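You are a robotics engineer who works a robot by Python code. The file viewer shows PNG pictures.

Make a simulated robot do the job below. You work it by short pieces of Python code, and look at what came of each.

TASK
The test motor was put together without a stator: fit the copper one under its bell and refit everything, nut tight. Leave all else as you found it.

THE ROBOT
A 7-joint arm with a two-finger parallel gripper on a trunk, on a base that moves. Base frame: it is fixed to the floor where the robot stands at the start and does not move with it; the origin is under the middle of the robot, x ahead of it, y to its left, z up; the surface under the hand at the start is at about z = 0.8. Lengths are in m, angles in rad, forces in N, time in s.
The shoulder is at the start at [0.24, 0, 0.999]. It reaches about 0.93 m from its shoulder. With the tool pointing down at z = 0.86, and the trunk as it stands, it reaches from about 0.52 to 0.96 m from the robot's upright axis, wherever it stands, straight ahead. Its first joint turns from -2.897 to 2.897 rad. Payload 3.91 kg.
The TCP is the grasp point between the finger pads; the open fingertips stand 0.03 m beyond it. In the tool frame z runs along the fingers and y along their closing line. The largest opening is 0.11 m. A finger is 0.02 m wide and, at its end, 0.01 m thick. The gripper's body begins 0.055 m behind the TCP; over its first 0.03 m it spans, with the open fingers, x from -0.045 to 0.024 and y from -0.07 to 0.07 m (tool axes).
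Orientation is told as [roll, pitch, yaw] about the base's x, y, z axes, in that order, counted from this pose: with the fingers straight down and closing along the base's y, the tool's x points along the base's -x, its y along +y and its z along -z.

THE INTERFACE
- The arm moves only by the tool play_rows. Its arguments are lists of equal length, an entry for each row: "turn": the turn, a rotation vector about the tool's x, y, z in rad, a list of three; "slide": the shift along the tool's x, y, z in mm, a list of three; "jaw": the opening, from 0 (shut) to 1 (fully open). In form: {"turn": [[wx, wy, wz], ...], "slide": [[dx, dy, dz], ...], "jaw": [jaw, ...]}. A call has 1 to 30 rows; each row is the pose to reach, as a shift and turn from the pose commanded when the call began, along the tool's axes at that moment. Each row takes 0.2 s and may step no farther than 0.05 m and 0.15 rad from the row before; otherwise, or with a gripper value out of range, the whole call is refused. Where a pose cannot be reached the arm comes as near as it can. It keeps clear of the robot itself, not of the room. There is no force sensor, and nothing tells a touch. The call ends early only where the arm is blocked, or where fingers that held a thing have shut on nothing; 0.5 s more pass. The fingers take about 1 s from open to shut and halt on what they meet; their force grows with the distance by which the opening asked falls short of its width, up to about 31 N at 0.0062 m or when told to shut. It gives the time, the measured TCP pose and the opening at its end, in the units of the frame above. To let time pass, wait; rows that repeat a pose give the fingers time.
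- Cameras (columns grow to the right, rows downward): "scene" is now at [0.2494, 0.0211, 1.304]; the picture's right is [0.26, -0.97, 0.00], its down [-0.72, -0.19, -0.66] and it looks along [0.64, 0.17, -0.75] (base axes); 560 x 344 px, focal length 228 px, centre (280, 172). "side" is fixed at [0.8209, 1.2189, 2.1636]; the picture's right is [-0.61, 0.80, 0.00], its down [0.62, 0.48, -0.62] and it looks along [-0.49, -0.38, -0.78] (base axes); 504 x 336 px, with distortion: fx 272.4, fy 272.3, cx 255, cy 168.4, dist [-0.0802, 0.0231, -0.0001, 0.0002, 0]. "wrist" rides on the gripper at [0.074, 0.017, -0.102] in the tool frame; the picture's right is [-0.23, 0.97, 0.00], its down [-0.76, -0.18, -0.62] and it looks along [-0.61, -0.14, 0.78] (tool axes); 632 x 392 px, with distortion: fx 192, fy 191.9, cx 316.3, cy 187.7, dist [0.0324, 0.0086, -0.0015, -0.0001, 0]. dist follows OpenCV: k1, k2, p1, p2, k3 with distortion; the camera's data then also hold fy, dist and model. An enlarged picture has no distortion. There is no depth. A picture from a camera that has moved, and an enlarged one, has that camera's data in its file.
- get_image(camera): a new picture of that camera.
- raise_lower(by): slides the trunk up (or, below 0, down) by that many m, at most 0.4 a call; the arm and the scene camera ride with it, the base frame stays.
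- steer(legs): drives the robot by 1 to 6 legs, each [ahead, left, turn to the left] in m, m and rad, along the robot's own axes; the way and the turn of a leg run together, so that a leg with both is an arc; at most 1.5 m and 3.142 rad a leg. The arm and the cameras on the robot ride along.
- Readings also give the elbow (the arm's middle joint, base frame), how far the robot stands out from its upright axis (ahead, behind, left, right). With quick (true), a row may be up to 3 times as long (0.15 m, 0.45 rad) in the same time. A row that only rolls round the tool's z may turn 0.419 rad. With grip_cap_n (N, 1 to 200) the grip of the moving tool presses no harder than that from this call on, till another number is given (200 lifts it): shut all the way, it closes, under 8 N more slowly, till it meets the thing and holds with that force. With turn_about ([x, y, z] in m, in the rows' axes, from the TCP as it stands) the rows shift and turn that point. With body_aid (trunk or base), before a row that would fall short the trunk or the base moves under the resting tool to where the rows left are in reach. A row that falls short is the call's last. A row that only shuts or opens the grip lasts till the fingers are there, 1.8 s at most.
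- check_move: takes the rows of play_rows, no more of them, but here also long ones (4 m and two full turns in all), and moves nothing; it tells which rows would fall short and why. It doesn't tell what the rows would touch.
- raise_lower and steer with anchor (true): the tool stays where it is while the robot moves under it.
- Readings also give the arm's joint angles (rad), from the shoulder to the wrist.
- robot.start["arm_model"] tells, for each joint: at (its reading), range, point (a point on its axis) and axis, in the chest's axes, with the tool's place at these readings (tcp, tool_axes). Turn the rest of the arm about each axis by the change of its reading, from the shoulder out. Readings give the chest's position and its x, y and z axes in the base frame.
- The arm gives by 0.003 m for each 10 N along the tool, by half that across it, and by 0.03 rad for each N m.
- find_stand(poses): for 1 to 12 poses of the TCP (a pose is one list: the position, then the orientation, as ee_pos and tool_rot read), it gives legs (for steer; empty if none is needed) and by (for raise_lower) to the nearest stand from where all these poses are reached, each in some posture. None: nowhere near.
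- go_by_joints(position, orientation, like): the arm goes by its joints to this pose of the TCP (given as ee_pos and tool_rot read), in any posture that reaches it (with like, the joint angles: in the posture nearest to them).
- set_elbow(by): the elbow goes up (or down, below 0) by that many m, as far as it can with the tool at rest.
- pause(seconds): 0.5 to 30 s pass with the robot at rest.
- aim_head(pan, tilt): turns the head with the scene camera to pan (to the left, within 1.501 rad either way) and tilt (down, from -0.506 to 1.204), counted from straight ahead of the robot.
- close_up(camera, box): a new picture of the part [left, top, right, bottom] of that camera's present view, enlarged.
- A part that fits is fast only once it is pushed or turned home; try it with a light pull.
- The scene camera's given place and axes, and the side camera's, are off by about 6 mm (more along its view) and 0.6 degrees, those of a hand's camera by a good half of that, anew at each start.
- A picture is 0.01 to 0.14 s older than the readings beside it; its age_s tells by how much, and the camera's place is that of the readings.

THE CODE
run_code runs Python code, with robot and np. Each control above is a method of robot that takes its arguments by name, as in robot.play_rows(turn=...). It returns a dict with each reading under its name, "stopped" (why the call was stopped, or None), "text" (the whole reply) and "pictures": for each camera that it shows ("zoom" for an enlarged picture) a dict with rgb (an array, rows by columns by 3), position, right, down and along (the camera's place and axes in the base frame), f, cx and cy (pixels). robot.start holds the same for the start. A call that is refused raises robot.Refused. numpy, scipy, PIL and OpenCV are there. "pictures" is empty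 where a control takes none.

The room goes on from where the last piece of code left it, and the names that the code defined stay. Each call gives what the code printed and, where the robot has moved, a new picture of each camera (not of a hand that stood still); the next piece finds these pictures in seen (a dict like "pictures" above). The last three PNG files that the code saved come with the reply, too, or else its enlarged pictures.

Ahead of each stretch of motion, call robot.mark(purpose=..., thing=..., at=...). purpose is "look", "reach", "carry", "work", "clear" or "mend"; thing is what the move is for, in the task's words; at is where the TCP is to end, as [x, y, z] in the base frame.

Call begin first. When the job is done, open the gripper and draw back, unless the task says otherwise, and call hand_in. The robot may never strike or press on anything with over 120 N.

Request:
begin()

```text
The code runs in /workdir/runs/start0.
time: 0.0
ee_pos: [0.5549, 0.0104, 1.0199]
tool_rot: [-0.001, 0.001, -0.001]
width: 0.11
joint angles: [1.201, 1.915, -1.033, 2.204, 2.173, -1.761, 1.159]
elbow: [0.3891, -0.297, 1.1357]
trunk travel left (down, up): [-0.514, 0.168]
robot x, y, heading: [-0.0003, -0.0001, 0.003]
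stands out: [0.603, 0.34, 0.34, 0.366]
chest position: [0.1399, 0.0008, 0.9988]
chest axes: [[1.0, 0.0, 0.0], [0.0, 1.0, 0.0], [0.0, 0.0, 1.0]]
head pan, tilt: [0.26, 0.848]
at 0 s; pictures: scene, wrist, side
```

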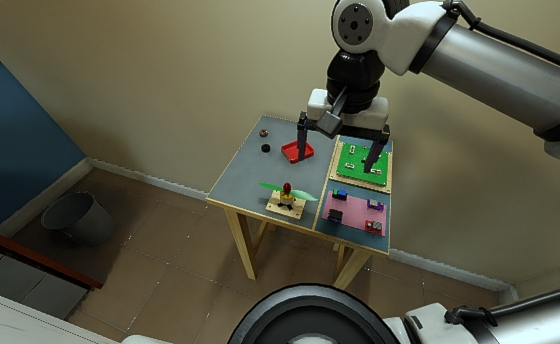

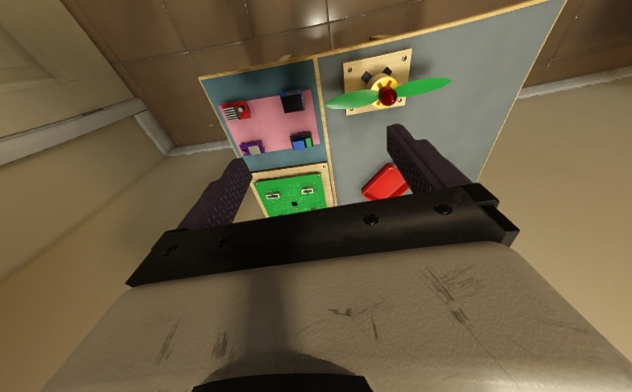

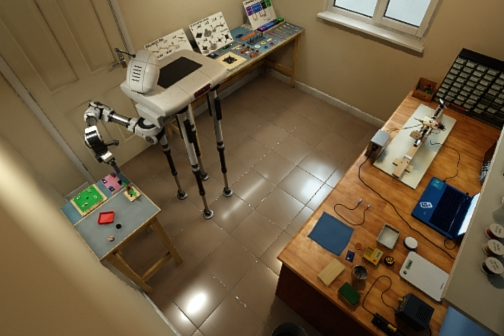

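```python
from PIL import Image
import cv2, json
def save(p,name,scale=1):
    im=Image.fromarray(p['rgb'] if isinstance(p,dict) else p)
    if scale!=1: im=im.resize((int(im.width*scale),int(im.height*scale)),Image.LANCZOS)
    im.save(name)
print(robot.start.keys())
print(robot.start['arm_model'])
for k,v in robot.start['pictures'].items():
    print(k,{a:b for a,b in v.items() if a!='rgb'})
z1=robot.close_up(camera='scene',box=[250,170,330,230])
print(z1['text'])
print({a:b for a,b in z1['pictures']['zoom'].items() if a!='rgb'}, z1['pictures']['zoom']['rgb'].shape)
z2=robot.close_up(camera='scene',box=[245,115,325,175])
z3=robot.close_up(camera='wrist',box=[320,35,460,135])
```

```text
dict_keys(['stopped', 'text', 'time', 'ee_pos', 'tool_rot', 'width', 'joint angles', 'elbow', 'trunk travel left (down, up)', 'robot x, y, heading', 'stands out', 'chest position', 'chest axes', 'head pan, tilt', 'pictures', 'arm_model'])
{'at': [1.20044, 1.91375, -1.03376, 2.2047, 2.17259, -1.76051, 1.15907], 'range': [[-2.86234, 2.86234], [-1.15192, 2.16421], [-2.56563, 2.56563], [0.03491, 2.56563], [-2.86234, 2.86234], [-2.00713, 2.00713], [-3.00197, 3.00197]], 'point': [[0.1, 0.0, 0.1], [0.1, 0.0, 0.0], [0.1368, -0.0948, 0.0363], [0.2488, -0.2994, 0.1381], [0.3192, -0.2109, 0.1795], [0.4155, 0.0094, 0.2257], [0.4155, 0.0094, 0.1557]], 'axis': [[0.0, 0.0, -1.0], [-0.9322, -0.362, 0.0], [0.3409, -0.8779, 0.3363], [-0.5814, 0.0842, 0.8092], [0.3933, 0.8998, 0.189], [0.9163, -0.4006, 0.0004], [0.0005, 0.0002, -1.0]], 'slides': [False, False, False, False, False, False, False], 'tcp': [0.4156, 0.0094, 0.0207], 'tool_axes': [[-1.0, 0.0005, -0.0005], [0.0005, 1.0, 0.0002], [0.0005, 0.0002, -1.0]]}
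scene {'position': array([0.2494, 0.0211, 1.304 ]), 'right': array([ 0.2563, -0.9666,  0.    ]), 'down': array([-0.7246, -0.1921, -0.6618]), 'along': array([ 0.6397,  0.1696, -0.7497]), 'f': 227.6, 'cx': 280.0, 'cy': 172.0, 'age_s': 0.022}
wrist {'position': array([0.481 , 0.0274, 1.1222]), 'right': array([0.2288, 0.9734, 0.    ]), 'down': array([ 0.7612, -0.1789,  0.6234]), 'along': array([ 0.6068, -0.1427, -0.782 ]), 'f': 192.0, 'cx': 316.3, 'cy': 187.7, 'fy': 191.9, 'dist': array([ 0.0324,  0.0086, -0.0015, -0.0001,  0.    ]), 'model': 'radial', 'age_s': 0.027}
side {'position': array([0.8209, 1.2189, 2.1636]), 'right': array([-0.6064,  0.7952,  0.    ]), 'down': array([ 0.623 ,  0.4751, -0.6214]), 'along': array([-0.4941, -0.3768, -0.7835]), 'f': 272.4, 'cx': 255.0, 'cy': 168.4, 'fy': 272.3, 'dist': array([-0.0802,  0.0231, -0.0001,  0.0002,  0.    ]), 'model': 'radial', 'age_s': 0.064}
5.73 times; it has an f, cx and cy of its own
{'position': array([0.2494, 0.0211, 1.304 ]), 'right': array([ 0.2563, -0.9666,  0.    ]), 'down': array([-0.7246, -0.1921, -0.6618]), 'along': array([ 0.6397,  0.1696, -0.7497]), 'f': 1304.7, 'cx': 222.7, 'cy': 11.5, 'age_s': 0.022} (344, 560, 3)
at 0 s; pictures: 002_zoom.png, 003_zoom.png, 004_zoom.png
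```

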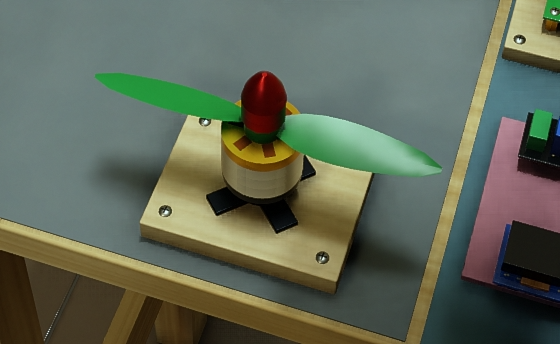

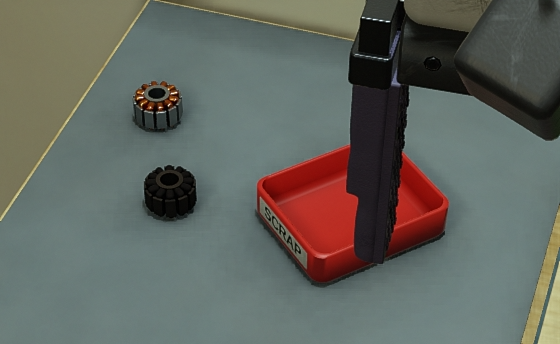

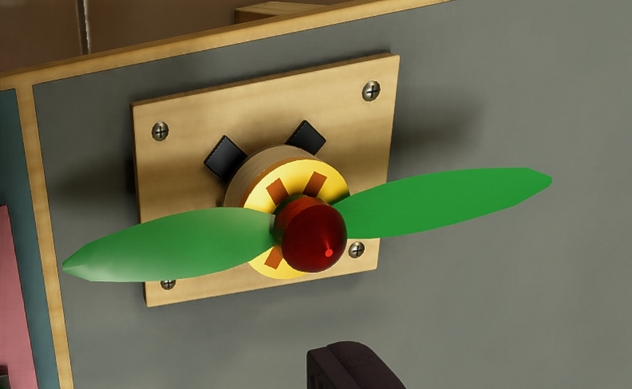

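```python
def zoom(cam,box,name=None,scale=1):
    p=robot.close_up(camera=cam,box=list(box))['pictures']['zoom']
    if name: save(p,name,scale)
    return p
def ray(p,u,v):
    fx=p['f']; fy=p.get('fy',fx)
    if 'dist' in p and p['dist'] is not None and np.any(p['dist']):
        K=np.array([[fx,0,p['cx']],[0,fy,p['cy']],[0,0,1.]])
        x,y=cv2.undistortPoints(np.array([[[u,v]]],float),K,np.array(p['dist'],float))[0,0]
    else:
        x=(u-p['cx'])/fx; y=(v-p['cy'])/fy
    d=np.array(p['along'])+x*np.array(p['right'])+y*np.array(p['down'])
    return np.array(p['position'],float),d/np.linalg.norm(d)
def onz(p,u,v,z):
    o,d=ray(p,u,v); return o+d*(z-o[2])/d[2]
def proj(p,X):
    X=np.atleast_2d(np.array(X,float))-p['position']
    c=np.stack([X@p['right'],X@p['down'],X@p['along']],1)
    fx=p['f']; fy=p.get('fy',fx)
    K=np.array([[fx,0,p['cx']],[0,fy,p['cy']],[0,0,1.]])
    d=np.array(p['dist'],float) if 'dist' in p and p['dist'] is not None else np.zeros(5)
    return cv2.projectPoints(c,np.zeros(3),np.zeros(3),K,d)[0][:,0,:]
def tri(obs):
    A=np.zeros((3,3));b=np.zeros(3);R=[]
    for p,u,v in obs:
        o,d=ray(p,u,v);M=np.eye(3)-np.outer(d,d);A+=M;b+=M@o;R.append((o,M))
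    X=np.linalg.solve(A,b)
    return X,[float(np.linalg.norm(M@(X-o))) for o,M in R]
np.set_printoptions(precision=4,suppress=True)
S1=zoom('scene',[262,178,312,214],'a.png',2)
W1=zoom('wrist',[355,65,420,115],'b.png',2)
D1=zoom('side',[105,170,160,210],'c.png',2)
for p in (S1,W1,D1): print({a:b for a,b in p.items() if a!='rgb'})
```

```text
{'position': array([0.2494, 0.0211, 1.304 ]), 'right': array([ 0.2563, -0.9666,  0.    ]), 'down': array([-0.7246, -0.1921, -0.6618]), 'along': array([ 0.6397,  0.1696, -0.7497]), 'f': 2174.5, 'cx': 213.1, 'cy': -57.3, 'age_s': 0.022}
{'position': array([0.481 , 0.0274, 1.1222]), 'right': array([0.2288, 0.9734, 0.    ]), 'down': array([ 0.7612, -0.1789,  0.6234]), 'along': array([ 0.6068, -0.1427, -0.782 ]), 'f': 1526.1, 'cx': -241.0, 'cy': 957.6, 'age_s': 0.027}
{'position': array([0.8209, 1.2189, 2.1636]), 'right': array([-0.6064,  0.7952,  0.    ]), 'down': array([ 0.623 ,  0.4751, -0.6214]), 'along': array([-0.4941, -0.3768, -0.7835]), 'f': 2200.9, 'cx': 1260.9, 'cy': -13.5, 'age_s': 0.064}
at 0 s; pictures: a.png, b.png, c.png
```

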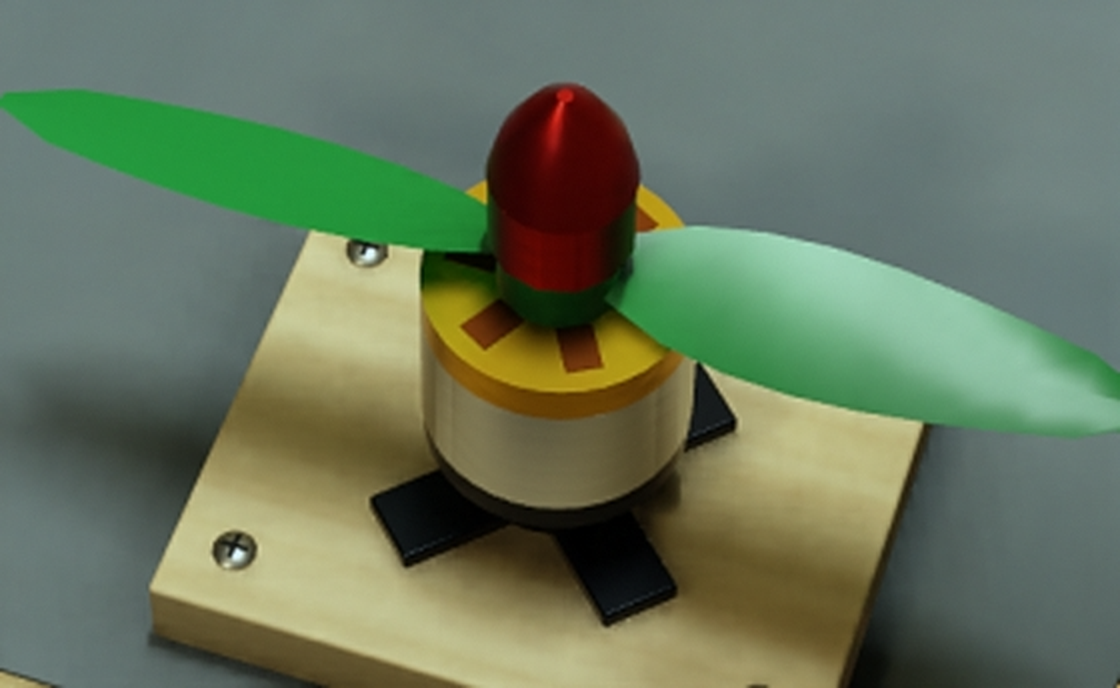

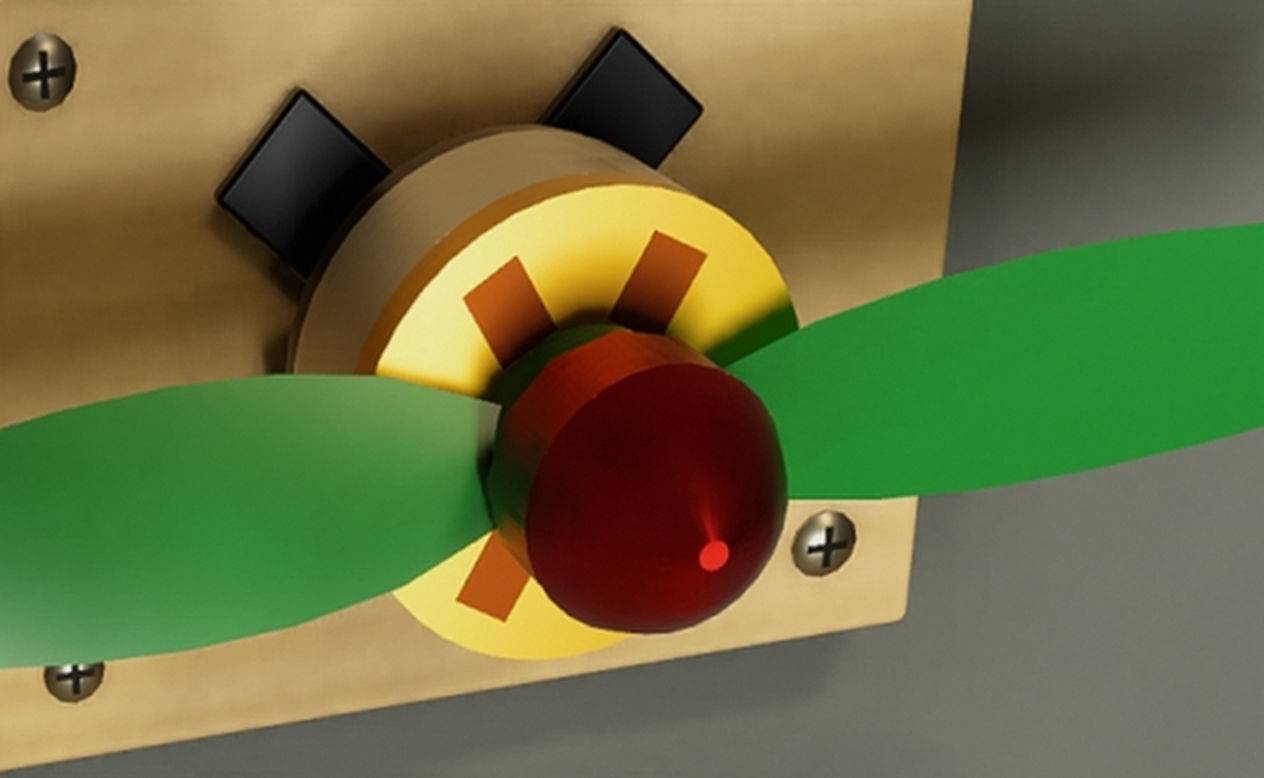

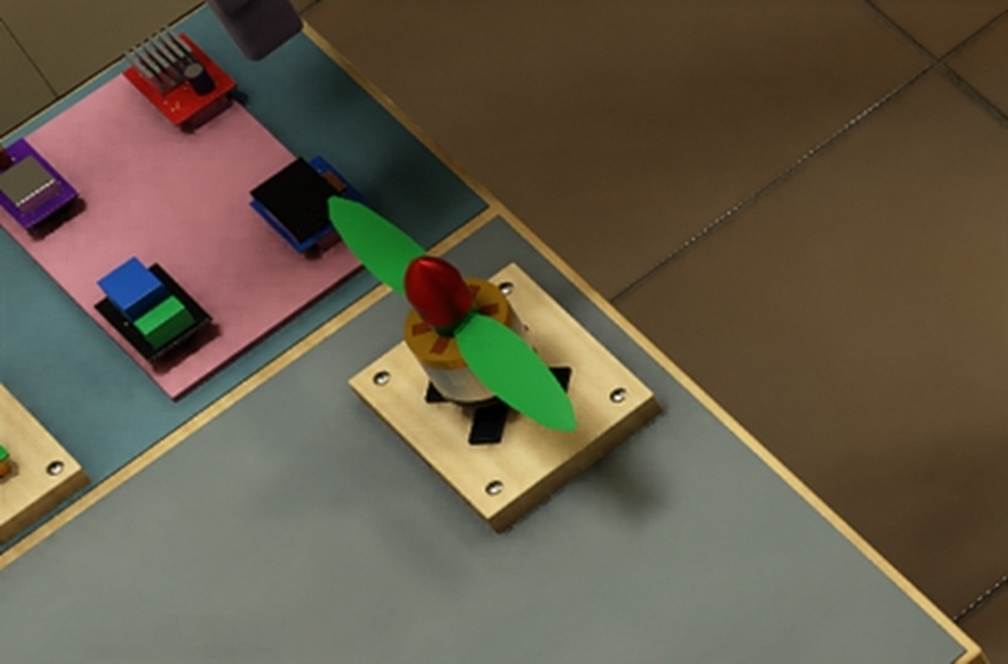

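```python
def h(p,u,v,s=2): return (p,(u+0.5)/s-0.5,(v+0.5)/s-0.5)
print('tip',tri([h(S1,565,95),h(W1,713,555)]),tri([h(S1,565,95),h(W1,713,555),h(D1,422,262)]))
print('FL',tri([h(S1,366,248),h(W1,824,543)]),tri([h(S1,366,248),h(W1,824,543),h(D1,494,488)]))
print('NL',tri([h(S1,234,547),h(D1,618,395)]))
print('NR',tri([h(W1,42,72),h(D1,506,288)]))
print('FR',tri([h(W1,75,675),h(D1,381,378)]))
print('arm NL corners',tri([h(S1,371,498),h(W1,703,110)]),tri([h(S1,407,558),h(W1,620,29)]))
print('arm NR corners',tri([h(S1,607,616),h(W1,301,91)]),tri([h(S1,676,588),h(W1,217,198)]))
print('slots',tri([h(S1,461,326),h(W1,707,254)]),tri([h(S1,484,350),h(W1,656,230)]),tri([h(S1,566,373),h(W1,518,256)]),tri([h(S1,602,368),h(W1,463,299)]))
S2=zoom('scene',[248,124,280,156],'a.png',2)
D2=zoom('side',[95,210,135,250],'b.png',2)
D3=zoom('side',[55,160,170,270],'c.png',2)
```

```text
tip (array([0.5466, 0.085 , 0.926 ]), [0.001262519611798093, 0.0012625196117982196]) (array([0.5661, 0.0944, 0.8899]), [0.00823289801342721, 0.007254232791789988, 0.003205096442922219])
FL (array([0.5719, 0.1156, 0.8541]), [0.001151913415603623, 0.0011519134156035757]) (array([0.595 , 0.1284, 0.81  ]), [0.008372176233754408, 0.007983330172370004, 0.002882869823574293])
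NL (array([0.5472, 0.13  , 0.8089]), [0.00424724851497329, 0.004247248514973304])
NR (array([0.5356, 0.062 , 0.8069]), [0.00413204081655053, 0.004132040816550517])
FR (array([0.5884, 0.0585, 0.8058]), [0.004039735642280528, 0.0040397356422804225])
arm NL corners (array([0.5386, 0.1065, 0.8491]), [0.0017995293874700793, 0.0017995293874700491]) (array([0.5318, 0.1002, 0.8485]), [0.0020085433918494836, 0.002008543391849509])
arm NR corners (array([0.5305, 0.0754, 0.8477]), [0.0027929591681635627, 0.0027929591681635944]) (array([0.5364, 0.0683, 0.8478]), [0.002900674333515258, 0.002900674333515288])
slots (array([0.539 , 0.0951, 0.8891]), [0.0016485724919427585, 0.001648572491942838]) (array([0.5369, 0.0919, 0.8883]), [0.0017262158358776788, 0.0017262158358777133]) (array([0.5363, 0.0823, 0.8882]), [0.002141041229296435, 0.002141041229296486]) (array([0.5382, 0.0785, 0.888 ]), [0.002204393962466635, 0.002204393962466687])
at 0 s; pictures: a.png, b.png, c.png
```

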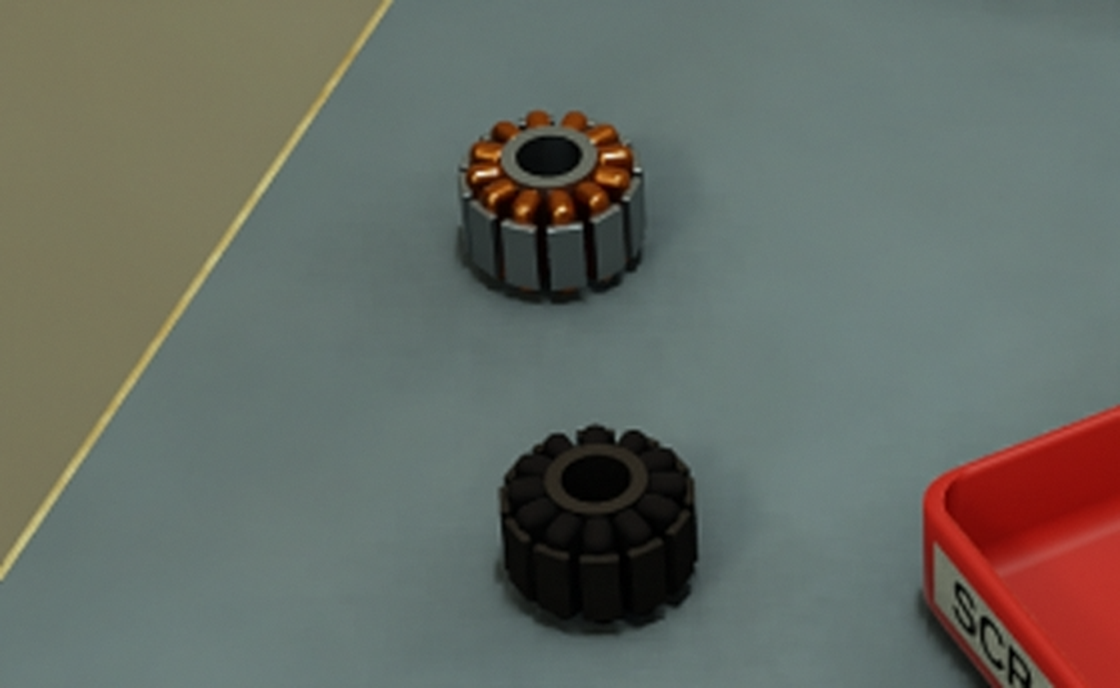

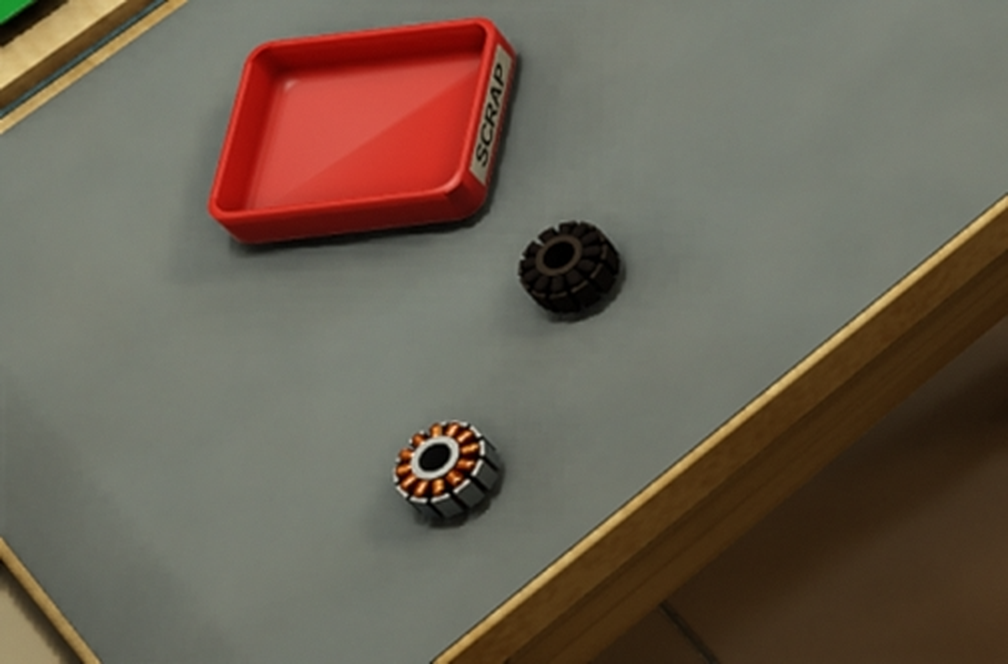

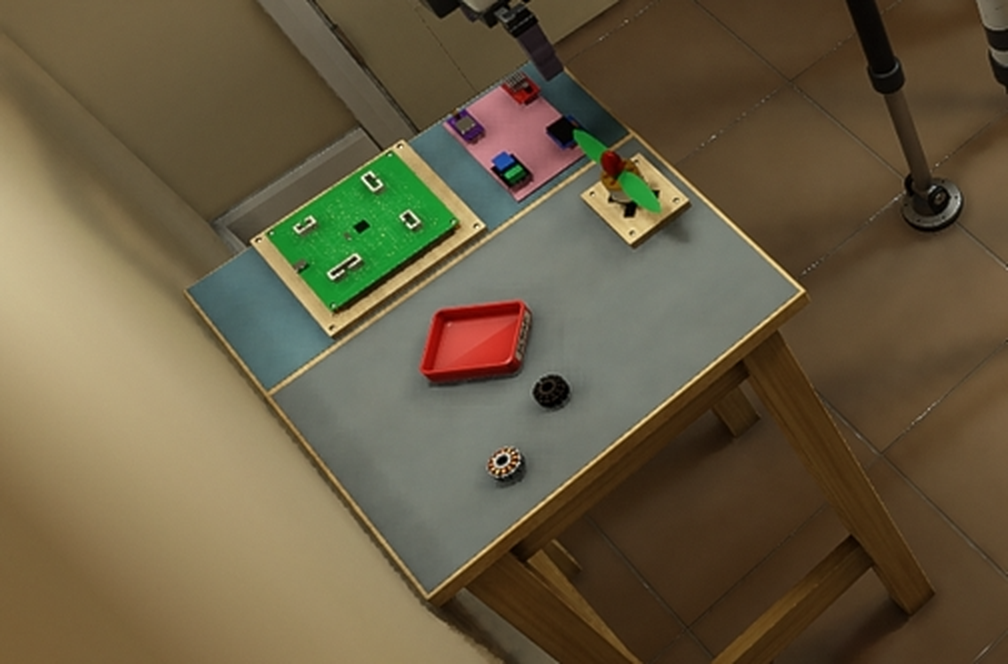

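```python
WF1=zoom('wrist',[370,110,490,205],'a.png',2)
WF2=zoom('wrist',[160,145,280,240],'b.png',2)
SF=zoom('scene',[285,100,405,180],'c.png',2)
```

```text
at 0 s; pictures: a.png, b.png, c.png
```

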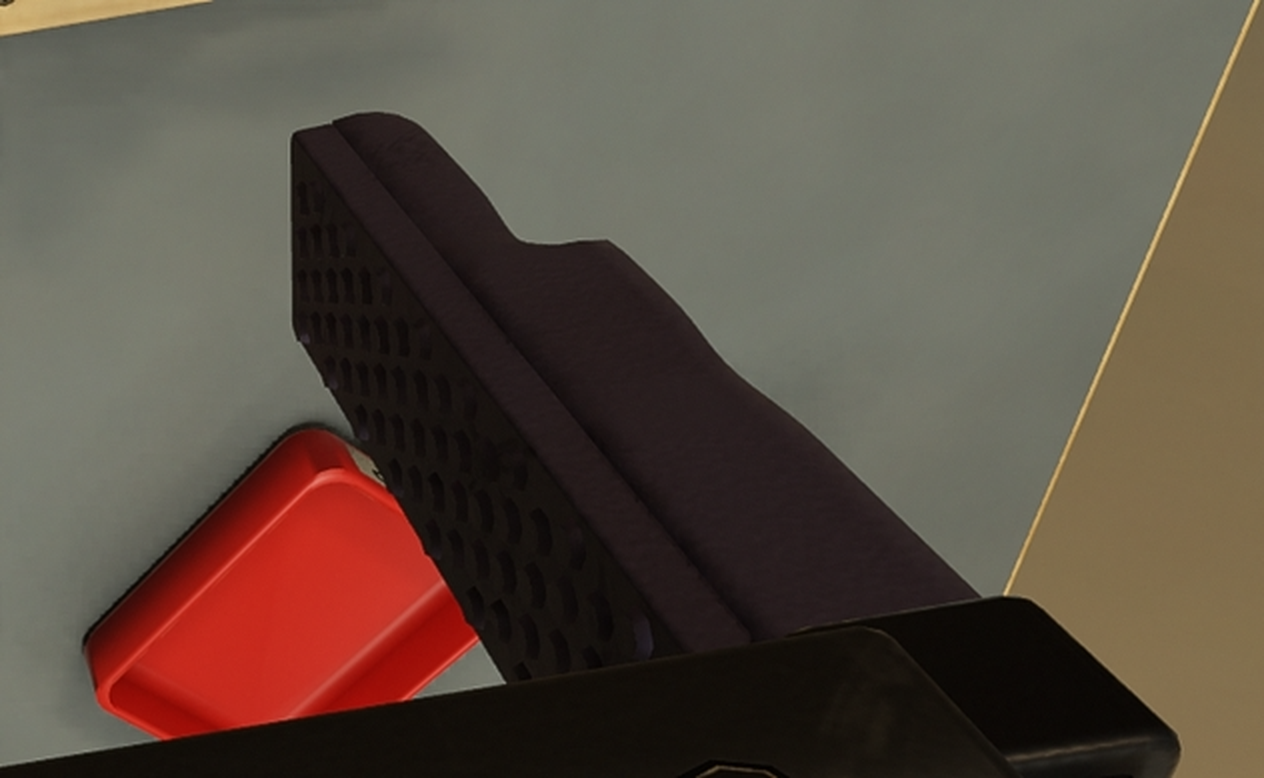

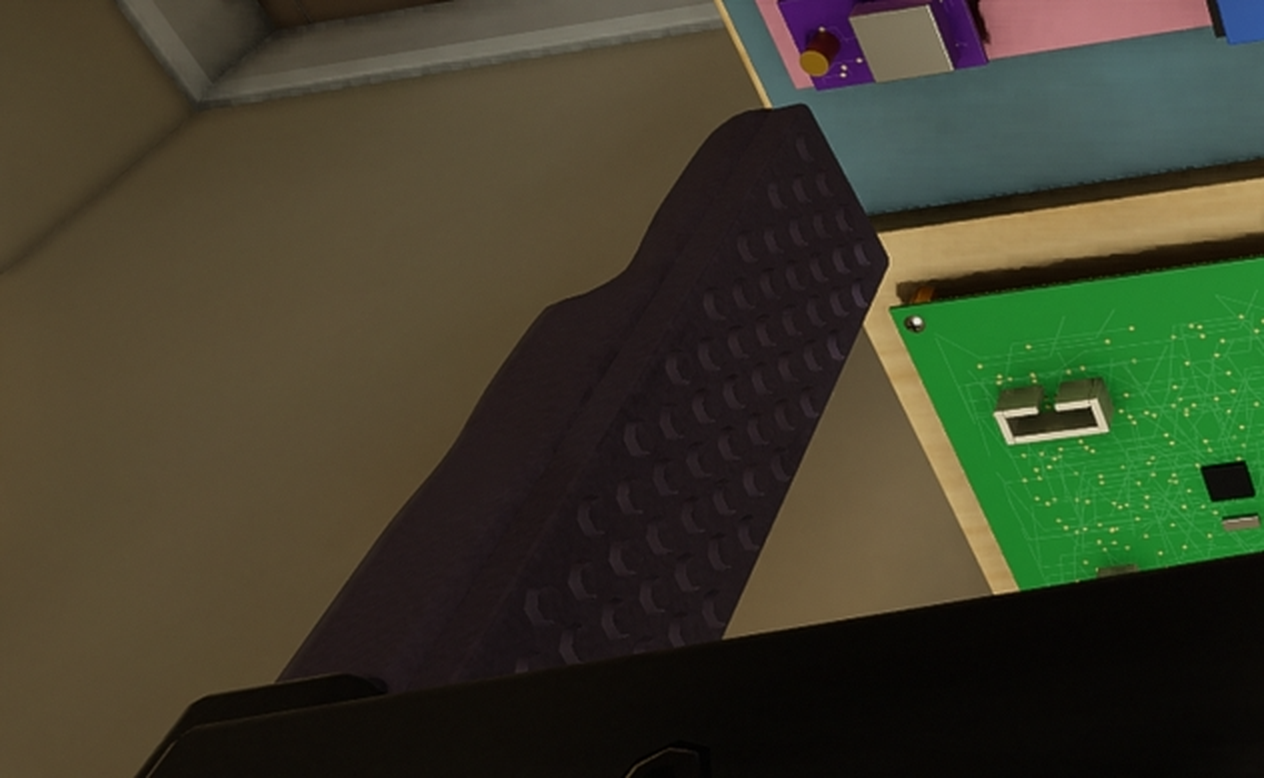

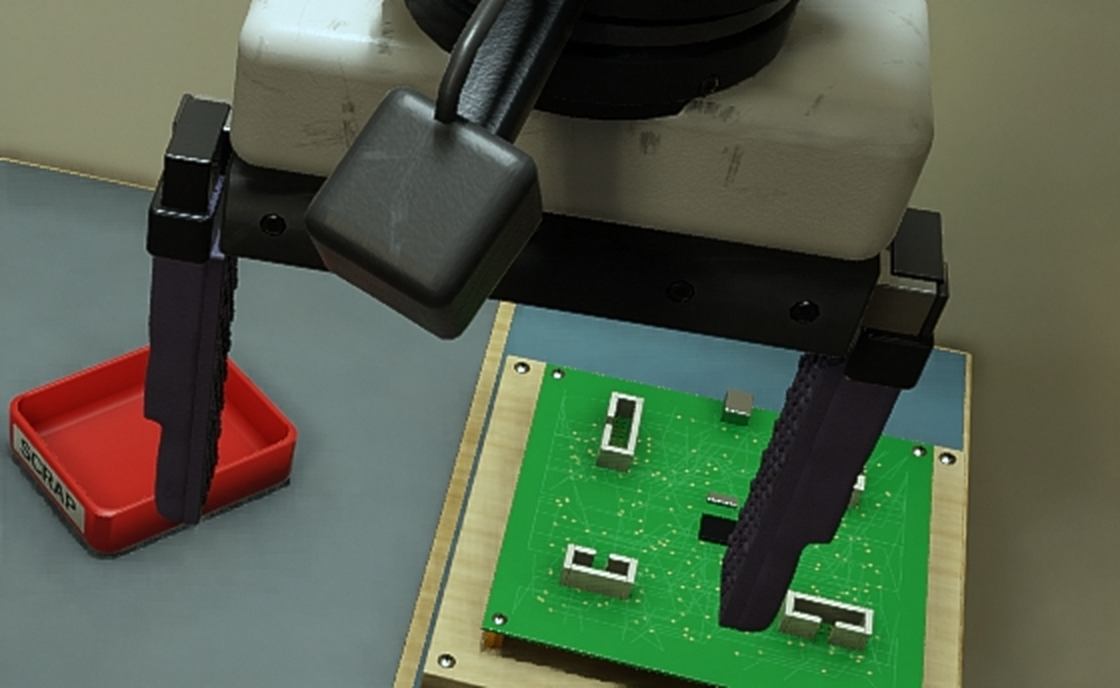

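```python
from scipy.spatial.transform import Rotation as Rot
R0=np.diag([-1.,1,-1])
def Rtool(rpy): return Rot.from_euler('xyz',rpy).as_matrix()@R0
st=robot.start
P=np.array(st['ee_pos']);R=Rtool(st['tool_rot'])
print(P,st['tool_rot'])
for nm,p,sy in (('WF1',WF1,1),('WF2',WF2,-1),('SF',SF,1),('SF',SF,-1)):
    for sx in (1,-1):
        X=P+R@np.array([sx*0.01,sy*0.055,0.03])
        print(nm,sy,sx,(proj(p,X)[0]+0.5)*2-0.5)
def totool(p,u,v,P,R,axis,val):
    o,d=ray(p,u,v);o=R.T@(o-P);d=R.T@d
    return o+d*(val-o[axis])/d[axis]
for a in (h(WF1,293,132),h(WF1,294,335),h(WF2,806,103),h(WF2,889,262)):
    print(totool(*a,P,R,2,0.03))
w=st['pictures']['wrist']
print(R.T@(w['position']-P),R.T@w['right'],R.T@w['down'],R.T@w['along'])
print('stator',tri([h(S2,549,155),h(D2,435,457)]),tri([h(S2,596,478),h(D2,559,255)]))
g=robot.get_image(camera='wrist');print(g.keys(),g['text'])
```

```text
[0.5549 0.0104 1.0199] [-0.001, 0.001, -0.001]
WF1 1 1 [313.7019 165.1328]
WF1 1 -1 [313.4299 365.5788]
WF2 -1 1 [833.5391 132.82  ]
WF2 -1 -1 [919.7203 294.8407]
SF 1 1 [150.7056 552.9266]
SF 1 -1 [169.0449 491.174 ]
SF -1 1 [660.8676 649.9853]
SF -1 -1 [664.6835 582.5896]
[0.0134 0.0533 0.03  ]
[-0.0063  0.0532  0.03  ]
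[ 0.0136 -0.0561  0.03  ]
[-0.0054 -0.0563  0.03  ]
[ 0.074   0.0168 -0.1022] [-0.2278  0.9736 -0.0012] [-0.7608 -0.1788 -0.624 ] [-0.6077 -0.1413  0.7815]
stator (array([0.8232, 0.2364, 0.8153]), [0.006663030633965725, 0.006663030633965787]) (array([0.7541, 0.2068, 0.8151]), [0.006055123712633809, 0.006055123712633895])
dict_keys(['stopped', 'text', 'taken', 'pictures']) taken
at 0 s; pictures: none, as the robot has not moved
```

```python
from PIL import ImageDraw
SIZE={'scene':(560,344),'wrist':(632,392),'side':(504,336)}
cur=dict(robot.start)
def tag(p,cam):
    p['cam']=cam;p['P']=np.array(cur['ee_pos'],float);p['R']=Rtool(cur['tool_rot']);p['w']=cur['width'];return p
for p,c in ((S1,'scene'),(S2,'scene'),(SF,'scene'),(W1,'wrist'),(WF1,'wrist'),(WF2,'wrist'),(D1,'side'),(D2,'side'),(D3,'side')): tag(p,c)
def zoom(cam,box,name=None,scale=1):
    p=tag(robot.close_up(camera=cam,box=[float(b) for b in box])['pictures']['zoom'],cam)
    if name: save(p,name,scale)
    return p
def full(cam): return tag(robot.get_image(camera=cam)['pictures'][cam],cam)
def zoom_px(cam,u,v,k=6,name=None,scale=1):
    W,H=SIZE[cam];w=W/k/2;hh=H/k/2
    u=np.clip(u,w,W-w);v=np.clip(v,hh,H-hh)
    return zoom(cam,[round(u-w),round(v-hh),round(u+w),round(v+hh)],name,scale)
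def tiles(cam,pts,name,half=40,up=4,k=6,corr=lambda p:p,cols=4):
    f=full(cam);out={};ims=[]
    for nm,X in pts.items():
        if (np.array(X)-f['position'])@f['along']<0.02: continue
        u,v=proj(corr(f),X)[0]
        W,H=SIZE[cam]
        if not(2<u<W-2 and 2<v<H-2): continue
        p=zoom_px(cam,u,v,k)
        u,v=np.round(proj(corr(p),X)[0]).astype(int)
        im=Image.fromarray(p['rgb']).crop((u-half,v-half,u+half,v+half)).resize((2*half*up,2*half*up),Image.BICUBIC)
        ImageDraw.Draw(im).text((4,4),nm,fill=(255,255,0))
        i=len(ims);ims.append(im)
        out[nm]=(p,u-half,v-half,(i%cols)*2*half*up,(i//cols)*2*half*up,up)
    n=len(ims);T=2*half*up
    M=Image.new('RGB',(T*min(n,cols),T*((n+cols-1)//cols)))
    for i,im in enumerate(ims): M.paste(im,((i%cols)*T,(i//cols)*T))
    M.save(name);return out
def pick(t,nm,U,V):
    p,u0,v0,ox,oy,up=t[nm]
    return (p,u0+(U-ox+0.5)/up-0.5,v0+(V-oy+0.5)/up-0.5)
sc=full('scene')
L={'NL':onz(*h(S1,234,547),0.812),'FL':onz(*h(S1,366,248),0.812),'NR':[0.537,0.052,0.812],'FR':[0.593,0.05,0.812],
 'pFL':onz(*h(SF,521,368),0.81),'pFR':onz(*h(SF,947,459),0.81),'pNL':onz(*h(SF,446,661),0.81),'pNR':onz(sc,388,189,0.81),
 'tNL':onz(sc,207,199,0.8),'tNR':onz(sc,389.5,254,0.8),'tFL':onz(sc,264,115,0.8),'tFR':onz(*h(SF,971,352),0.8)}
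for k_,v_ in L.items():print(k_,np.array(v_))
Ts=tiles('scene',L,'a.png');Tw=tiles('wrist',L,'b.png');Td=tiles('side',L,'c.png')
```

```text
NL [0.5492 0.1271 0.812 ]
FL [0.6014 0.1233 0.812 ]
NR [0.537 0.052 0.812]
FR [0.593 0.05  0.812]
pFL [ 0.8448 -0.0252  0.81  ]
pFR [ 0.8341 -0.179   0.81  ]
pNL [ 0.691  -0.0138  0.81  ]
pNR [ 0.6866 -0.1665  0.81  ]
tNL [0.5363 0.2991 0.8   ]
tNR [ 0.5054 -0.1649  0.8   ]
tFL [0.9426 0.2676 0.8   ]
tFR [ 0.9114 -0.1953  0.8   ]
at 0 s; pictures: a.png, b.png, c.png
```

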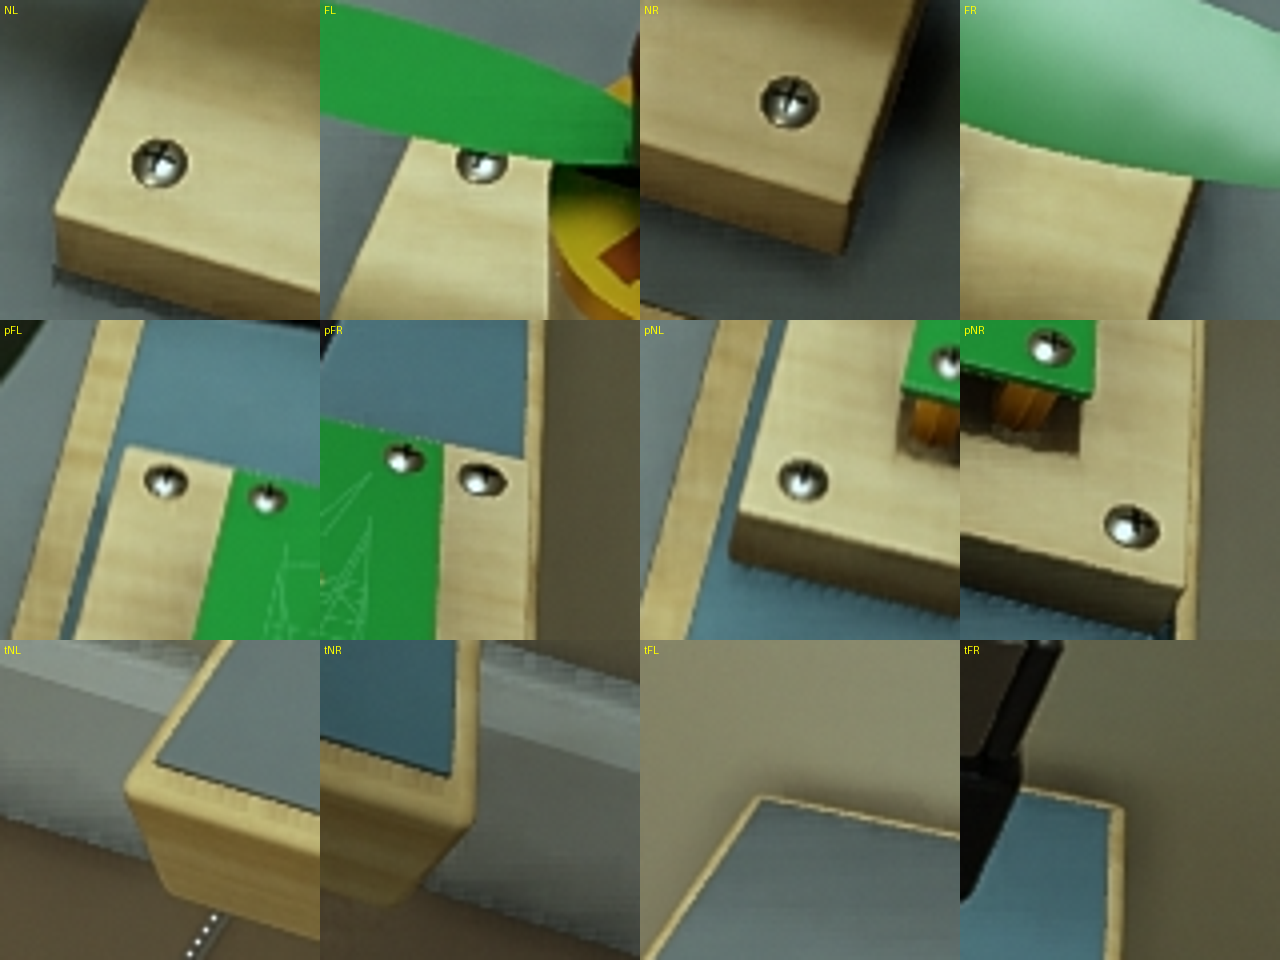

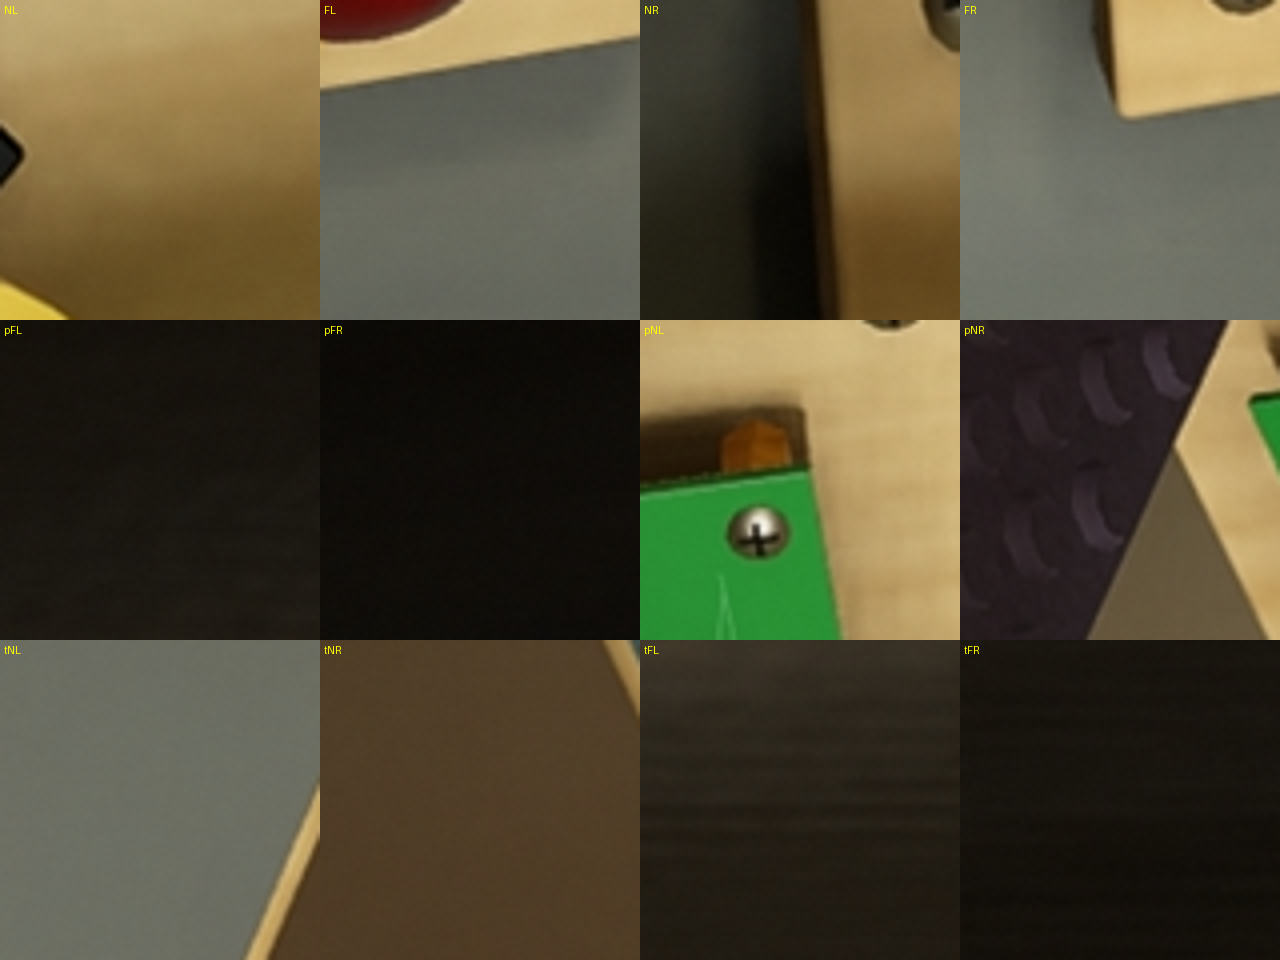

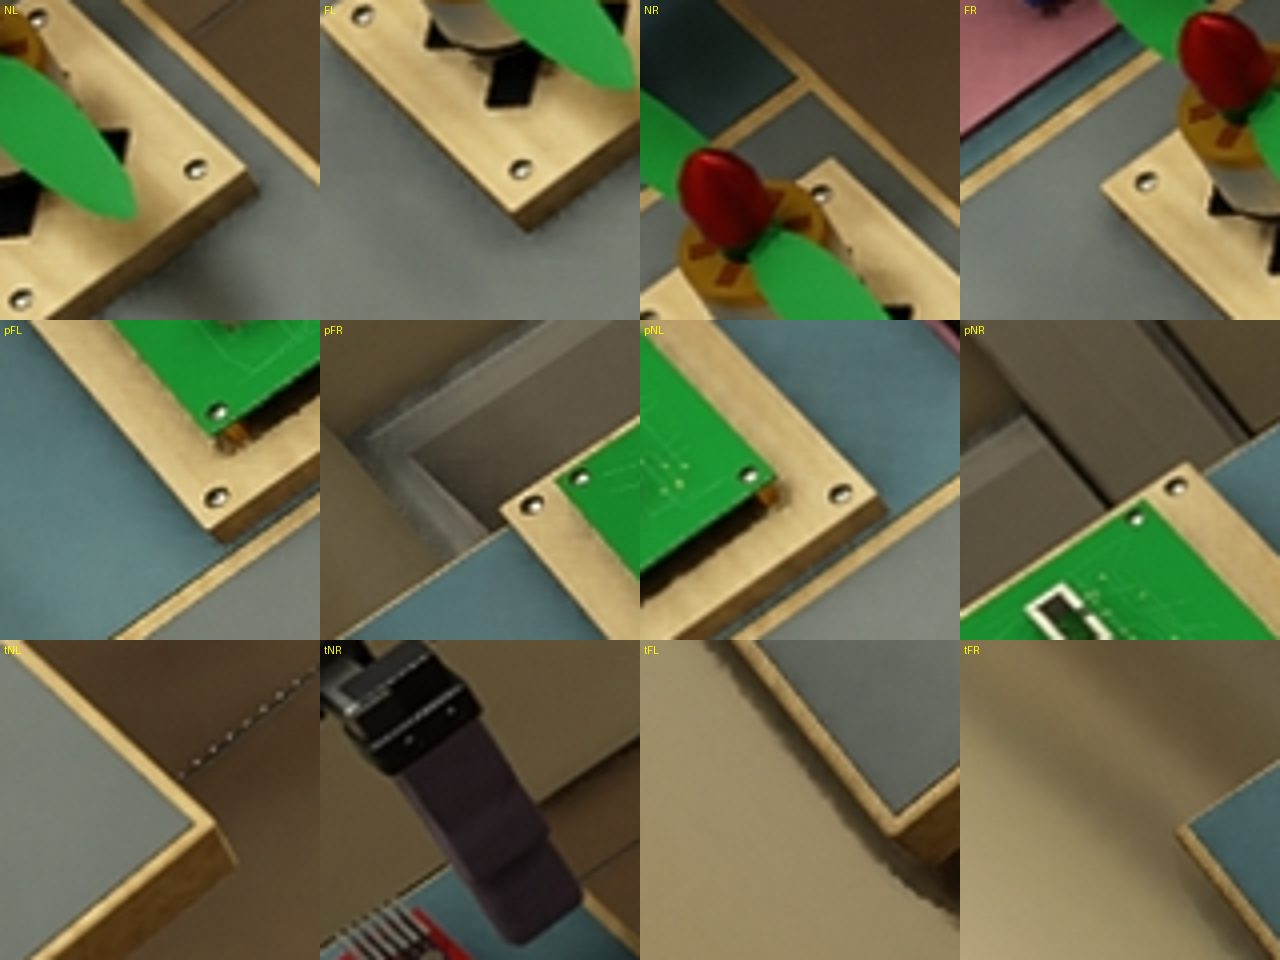

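```python
from scipy.optimize import least_squares
OBS=[]  # (name,p,u,v,sigma px of zoom)
def add(nm,o,s=1.0): OBS.append((nm,{k:v for k,v in o[0].items() if k!='rgb'},o[1],o[2],s))
def addt(T,d,s=1.0):
    for nm,(U,V) in d.items(): add(nm,pick(T,nm,U,V),s)
addt(Ts,{'NL':(159,163),'NR':(789,102),'FL':(481,160),'pFL':(166,482),'pFR':(483,481),'pNL':(803,481),'pNR':(1132,527),'tNL':(155,764),'tNR':(449,775),'tFL':(762,802),'tFR':(1109,811)})
add('gNR',pick(Ts,'pNR',1051,347));add('gFL',pick(Ts,'pFL',267,499));add('gFR',pick(Ts,'pFR',404,459));add('gNL',h(SF,499,619))
addt(Td,{'NL':(196,169),'FL':(521,169),'NR':(821,194),'FR':(1146,181),'pFL':(216,497),'pFR':(532,504),'pNL':(840,494),'pNR':(1176,486),'tNL':(196,825),'tFL':(897,813),'tFR':(1188,830)})
add('gFL',pick(Td,'pFL',218,411));add('gFR',pick(Td,'pFR',580,476));add('gNL',pick(Td,'pNL',748,475));add('gNR',pick(Td,'pNR',1135,518))
add('gNL',pick(Tw,'pNL',758,532));add('gNR',h(WF2,914,324))
add('FL',h(W1,824,543));add('NR',h(W1,42,72));add('FR',h(W1,74,673))
add('tip0',h(W1,713,555));add('tip0',h(S1,565,95))
add('cu',h(S2,549,155));add('cu',h(D2,435,457));add('burnt',h(S2,596,478));add('burnt',h(D2,559,255))
for nm,a,b in (('s1',(461,326),(707,254)),('s2',(484,350),(656,230)),('s3',(566,373),(518,256)),('s4',(602,368),(463,299))):
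    add(nm,h(S1,*a));add(nm,h(W1,*b))
# finger corners: (sx, sy)
FOBS=[]
def addf(sx,sy,o,s=3): FOBS.append((sx,sy,{k:v for k,v in o[0].items() if k!='rgb'},o[1],o[2],s))
addf(1,1,h(WF1,292,131));addf(-1,1,h(WF1,293,337));addf(1,-1,h(WF2,806,101));addf(-1,-1,h(WF2,890,263))
addf(1,-1,h(SF,720,626),4);addf(1,1,h(SF,199,524),4)
CAL={'scene':np.zeros(6),'side':np.zeros(6),'wrist':np.zeros(6)}
def corr(p,cal=None):
    c=(cal or CAL)[p['cam']];q=dict(p)
    A=np.stack([p['right'],p['down'],p['along']],1)
    U,_,Vt=np.linalg.svd(A);A=U@Vt
    q['position']=np.array(p['position'])+A@c[:3]
    B=A@Rot.from_rotvec(c[3:]).as_matrix()
    q['right'],q['down'],q['along']=B[:,0],B[:,1],B[:,2]
    return q
def pj(q,X):
    d=X-q['position'];z=d@q['along']
    return np.array([q['f']*(d@q['right'])/z+q['cx'],q['f']*(d@q['down'])/z+q['cy']])
PTS={}
def BA(verbose=True):
    global CAL,FING,COV
    names=sorted({o[0] for o in OBS if sum(1 for b in OBS if b[0]==o[0])>=2})
    x0=np.concatenate([CAL['scene'],CAL['side'],CAL['wrist'],[0.01,0.0,0.03,0.0]]+[PTS[n] if n in PTS else tri([(corr(o[1]),o[2],o[3]) for o in OBS if o[0]==n])[0] for n in names])
    def res(x):
        cal={'scene':x[:6],'side':x[6:12],'wrist':x[12:18]};fg=x[18:22];pts=dict(zip(names,x[22:].reshape(-1,3)));r=[]
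        for n,p,u,v,s in OBS:
            if n in pts: r+=list((pj(corr(p,cal),pts[n])-[u,v])/(s*p['f']/1200))
        for sx,sy,p,u,v,s in FOBS:
            r+=list((pj(corr(p,cal),p['P']+p['R']@np.array([sx*fg[0]+fg[3],sy*(p['w']/2+fg[1]),fg[2]]))-[u,v])/(s*p['f']/1200))
        for c,k in (('scene',1),('side',1),('wrist',.55)): r+=list(cal[c]/(k*np.array([.005,.005,.008,.008,.008,.008])))
        r+=list((fg-[0.01,0,0.03,0])/[.001,.0007,.0007,.0007])
        return np.array(r)
    s=least_squares(res,x0,x_scale=0.001,loss='soft_l1',f_scale=2.0)
    x=s.x;CAL={'scene':x[:6],'side':x[6:12],'wrist':x[12:18]};FING=x[18:22];PTS.update(zip(names,x[22:].reshape(-1,3)))
    sd=np.sqrt(np.diag(np.linalg.inv(s.jac.T@s.jac)))
    if verbose:
        print('rms',np.sqrt(np.mean(s.fun**2)));print(CAL,'\nfing',FING,'sd wrist',sd[12:18])
        for i,n in enumerate(names):print(n,PTS[n],sd[22+3*i:25+3*i])
        i=0
        for o in OBS:
            if o[0] in names:
                if np.abs(s.fun[i:i+2]).max()>2.5:print('  big',o[0],o[1]['cam'],s.fun[i:i+2])
                i+=2
        print('fres',s.fun[i:i+2*len(FOBS)])
BA()
Tw=tiles('wrist',{n:PTS[n] for n in ('NL','pNL','tNL','tNR') if n in PTS}|{'tNR':onz(corr(OBS[8][1]),OBS[8][2],OBS[8][3],PTS['tNL'][2])},'b.png',corr=corr)
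DF=zoom('side',[85,135,125,180],'c.png',2)
```

```text
rms 0.27747617124582374
{'scene': array([-0.0055,  0.0037,  0.0021, -0.0056, -0.0117, -0.0052]), 'side': array([ 0.0004, -0.0002,  0.0015,  0.0005,  0.0027,  0.0026]), 'wrist': array([ 0.0023,  0.0026,  0.0008, -0.0011,  0.0011, -0.0024])} 
fing [0.0099 0.0001 0.03   0.0001] sd wrist [0.0007 0.0009 0.0016 0.0039 0.0038 0.0026]
FL [0.5905 0.1331 0.811 ] [0.0015 0.001  0.0024]
FR [0.5862 0.0614 0.8111] [0.0015 0.0008 0.0029]
NL [0.5388 0.1364 0.8108] [0.0017 0.0011 0.0026]
NR [0.5345 0.0646 0.8104] [0.0013 0.0007 0.0024]
burnt [0.7447 0.2138 0.8158] [0.0021 0.0015 0.0027]
cu [0.8135 0.2437 0.8158] [0.0023 0.0017 0.0028]
gFL [ 0.8182 -0.0234  0.8197] [0.0024 0.0014 0.003 ]
gFR [ 0.8104 -0.1491  0.8197] [0.0025 0.0018 0.0032]
gNL [ 0.6927 -0.0153  0.8199] [0.002  0.0009 0.0028]
gNR [ 0.685  -0.1412  0.8198] [0.002  0.0015 0.0029]
pFL [ 0.8322 -0.0113  0.8079] [0.0024 0.0014 0.0031]
pFR [ 0.8228 -0.1632  0.8078] [0.0026 0.0019 0.0033]
pNL [ 0.6804 -0.0017  0.8083] [0.002  0.001  0.0028]
pNR [ 0.671  -0.1533  0.8084] [0.0021 0.0016 0.0032]
s1 [0.5514 0.1089 0.8547] [0.0013 0.0009 0.0024]
s2 [0.5489 0.1051 0.8542] [0.0013 0.0008 0.0024]
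s3 [0.5483 0.0945 0.8542] [0.0013 0.0008 0.0024]
s4 [0.5506 0.0904 0.8536] [0.0013 0.0008 0.0024]
tFL [0.9252 0.2861 0.7972] [0.0027 0.0021 0.0033]
tFR [ 0.898  -0.1763  0.7962] [0.0028 0.0021 0.0035]
tNL [0.5301 0.3112 0.7973] [0.0018 0.0019 0.0025]
tip0 [0.5622 0.0987 0.8911] [0.0013 0.0008 0.0023]
fres [-0.0138  0.0926 -0.0399 -0.7148 -0.3843  0.131   0.5621  0.6239 -0.4508
 -0.0985  0.1088  0.2276]
at 0 s; pictures: b.png, c.png
```

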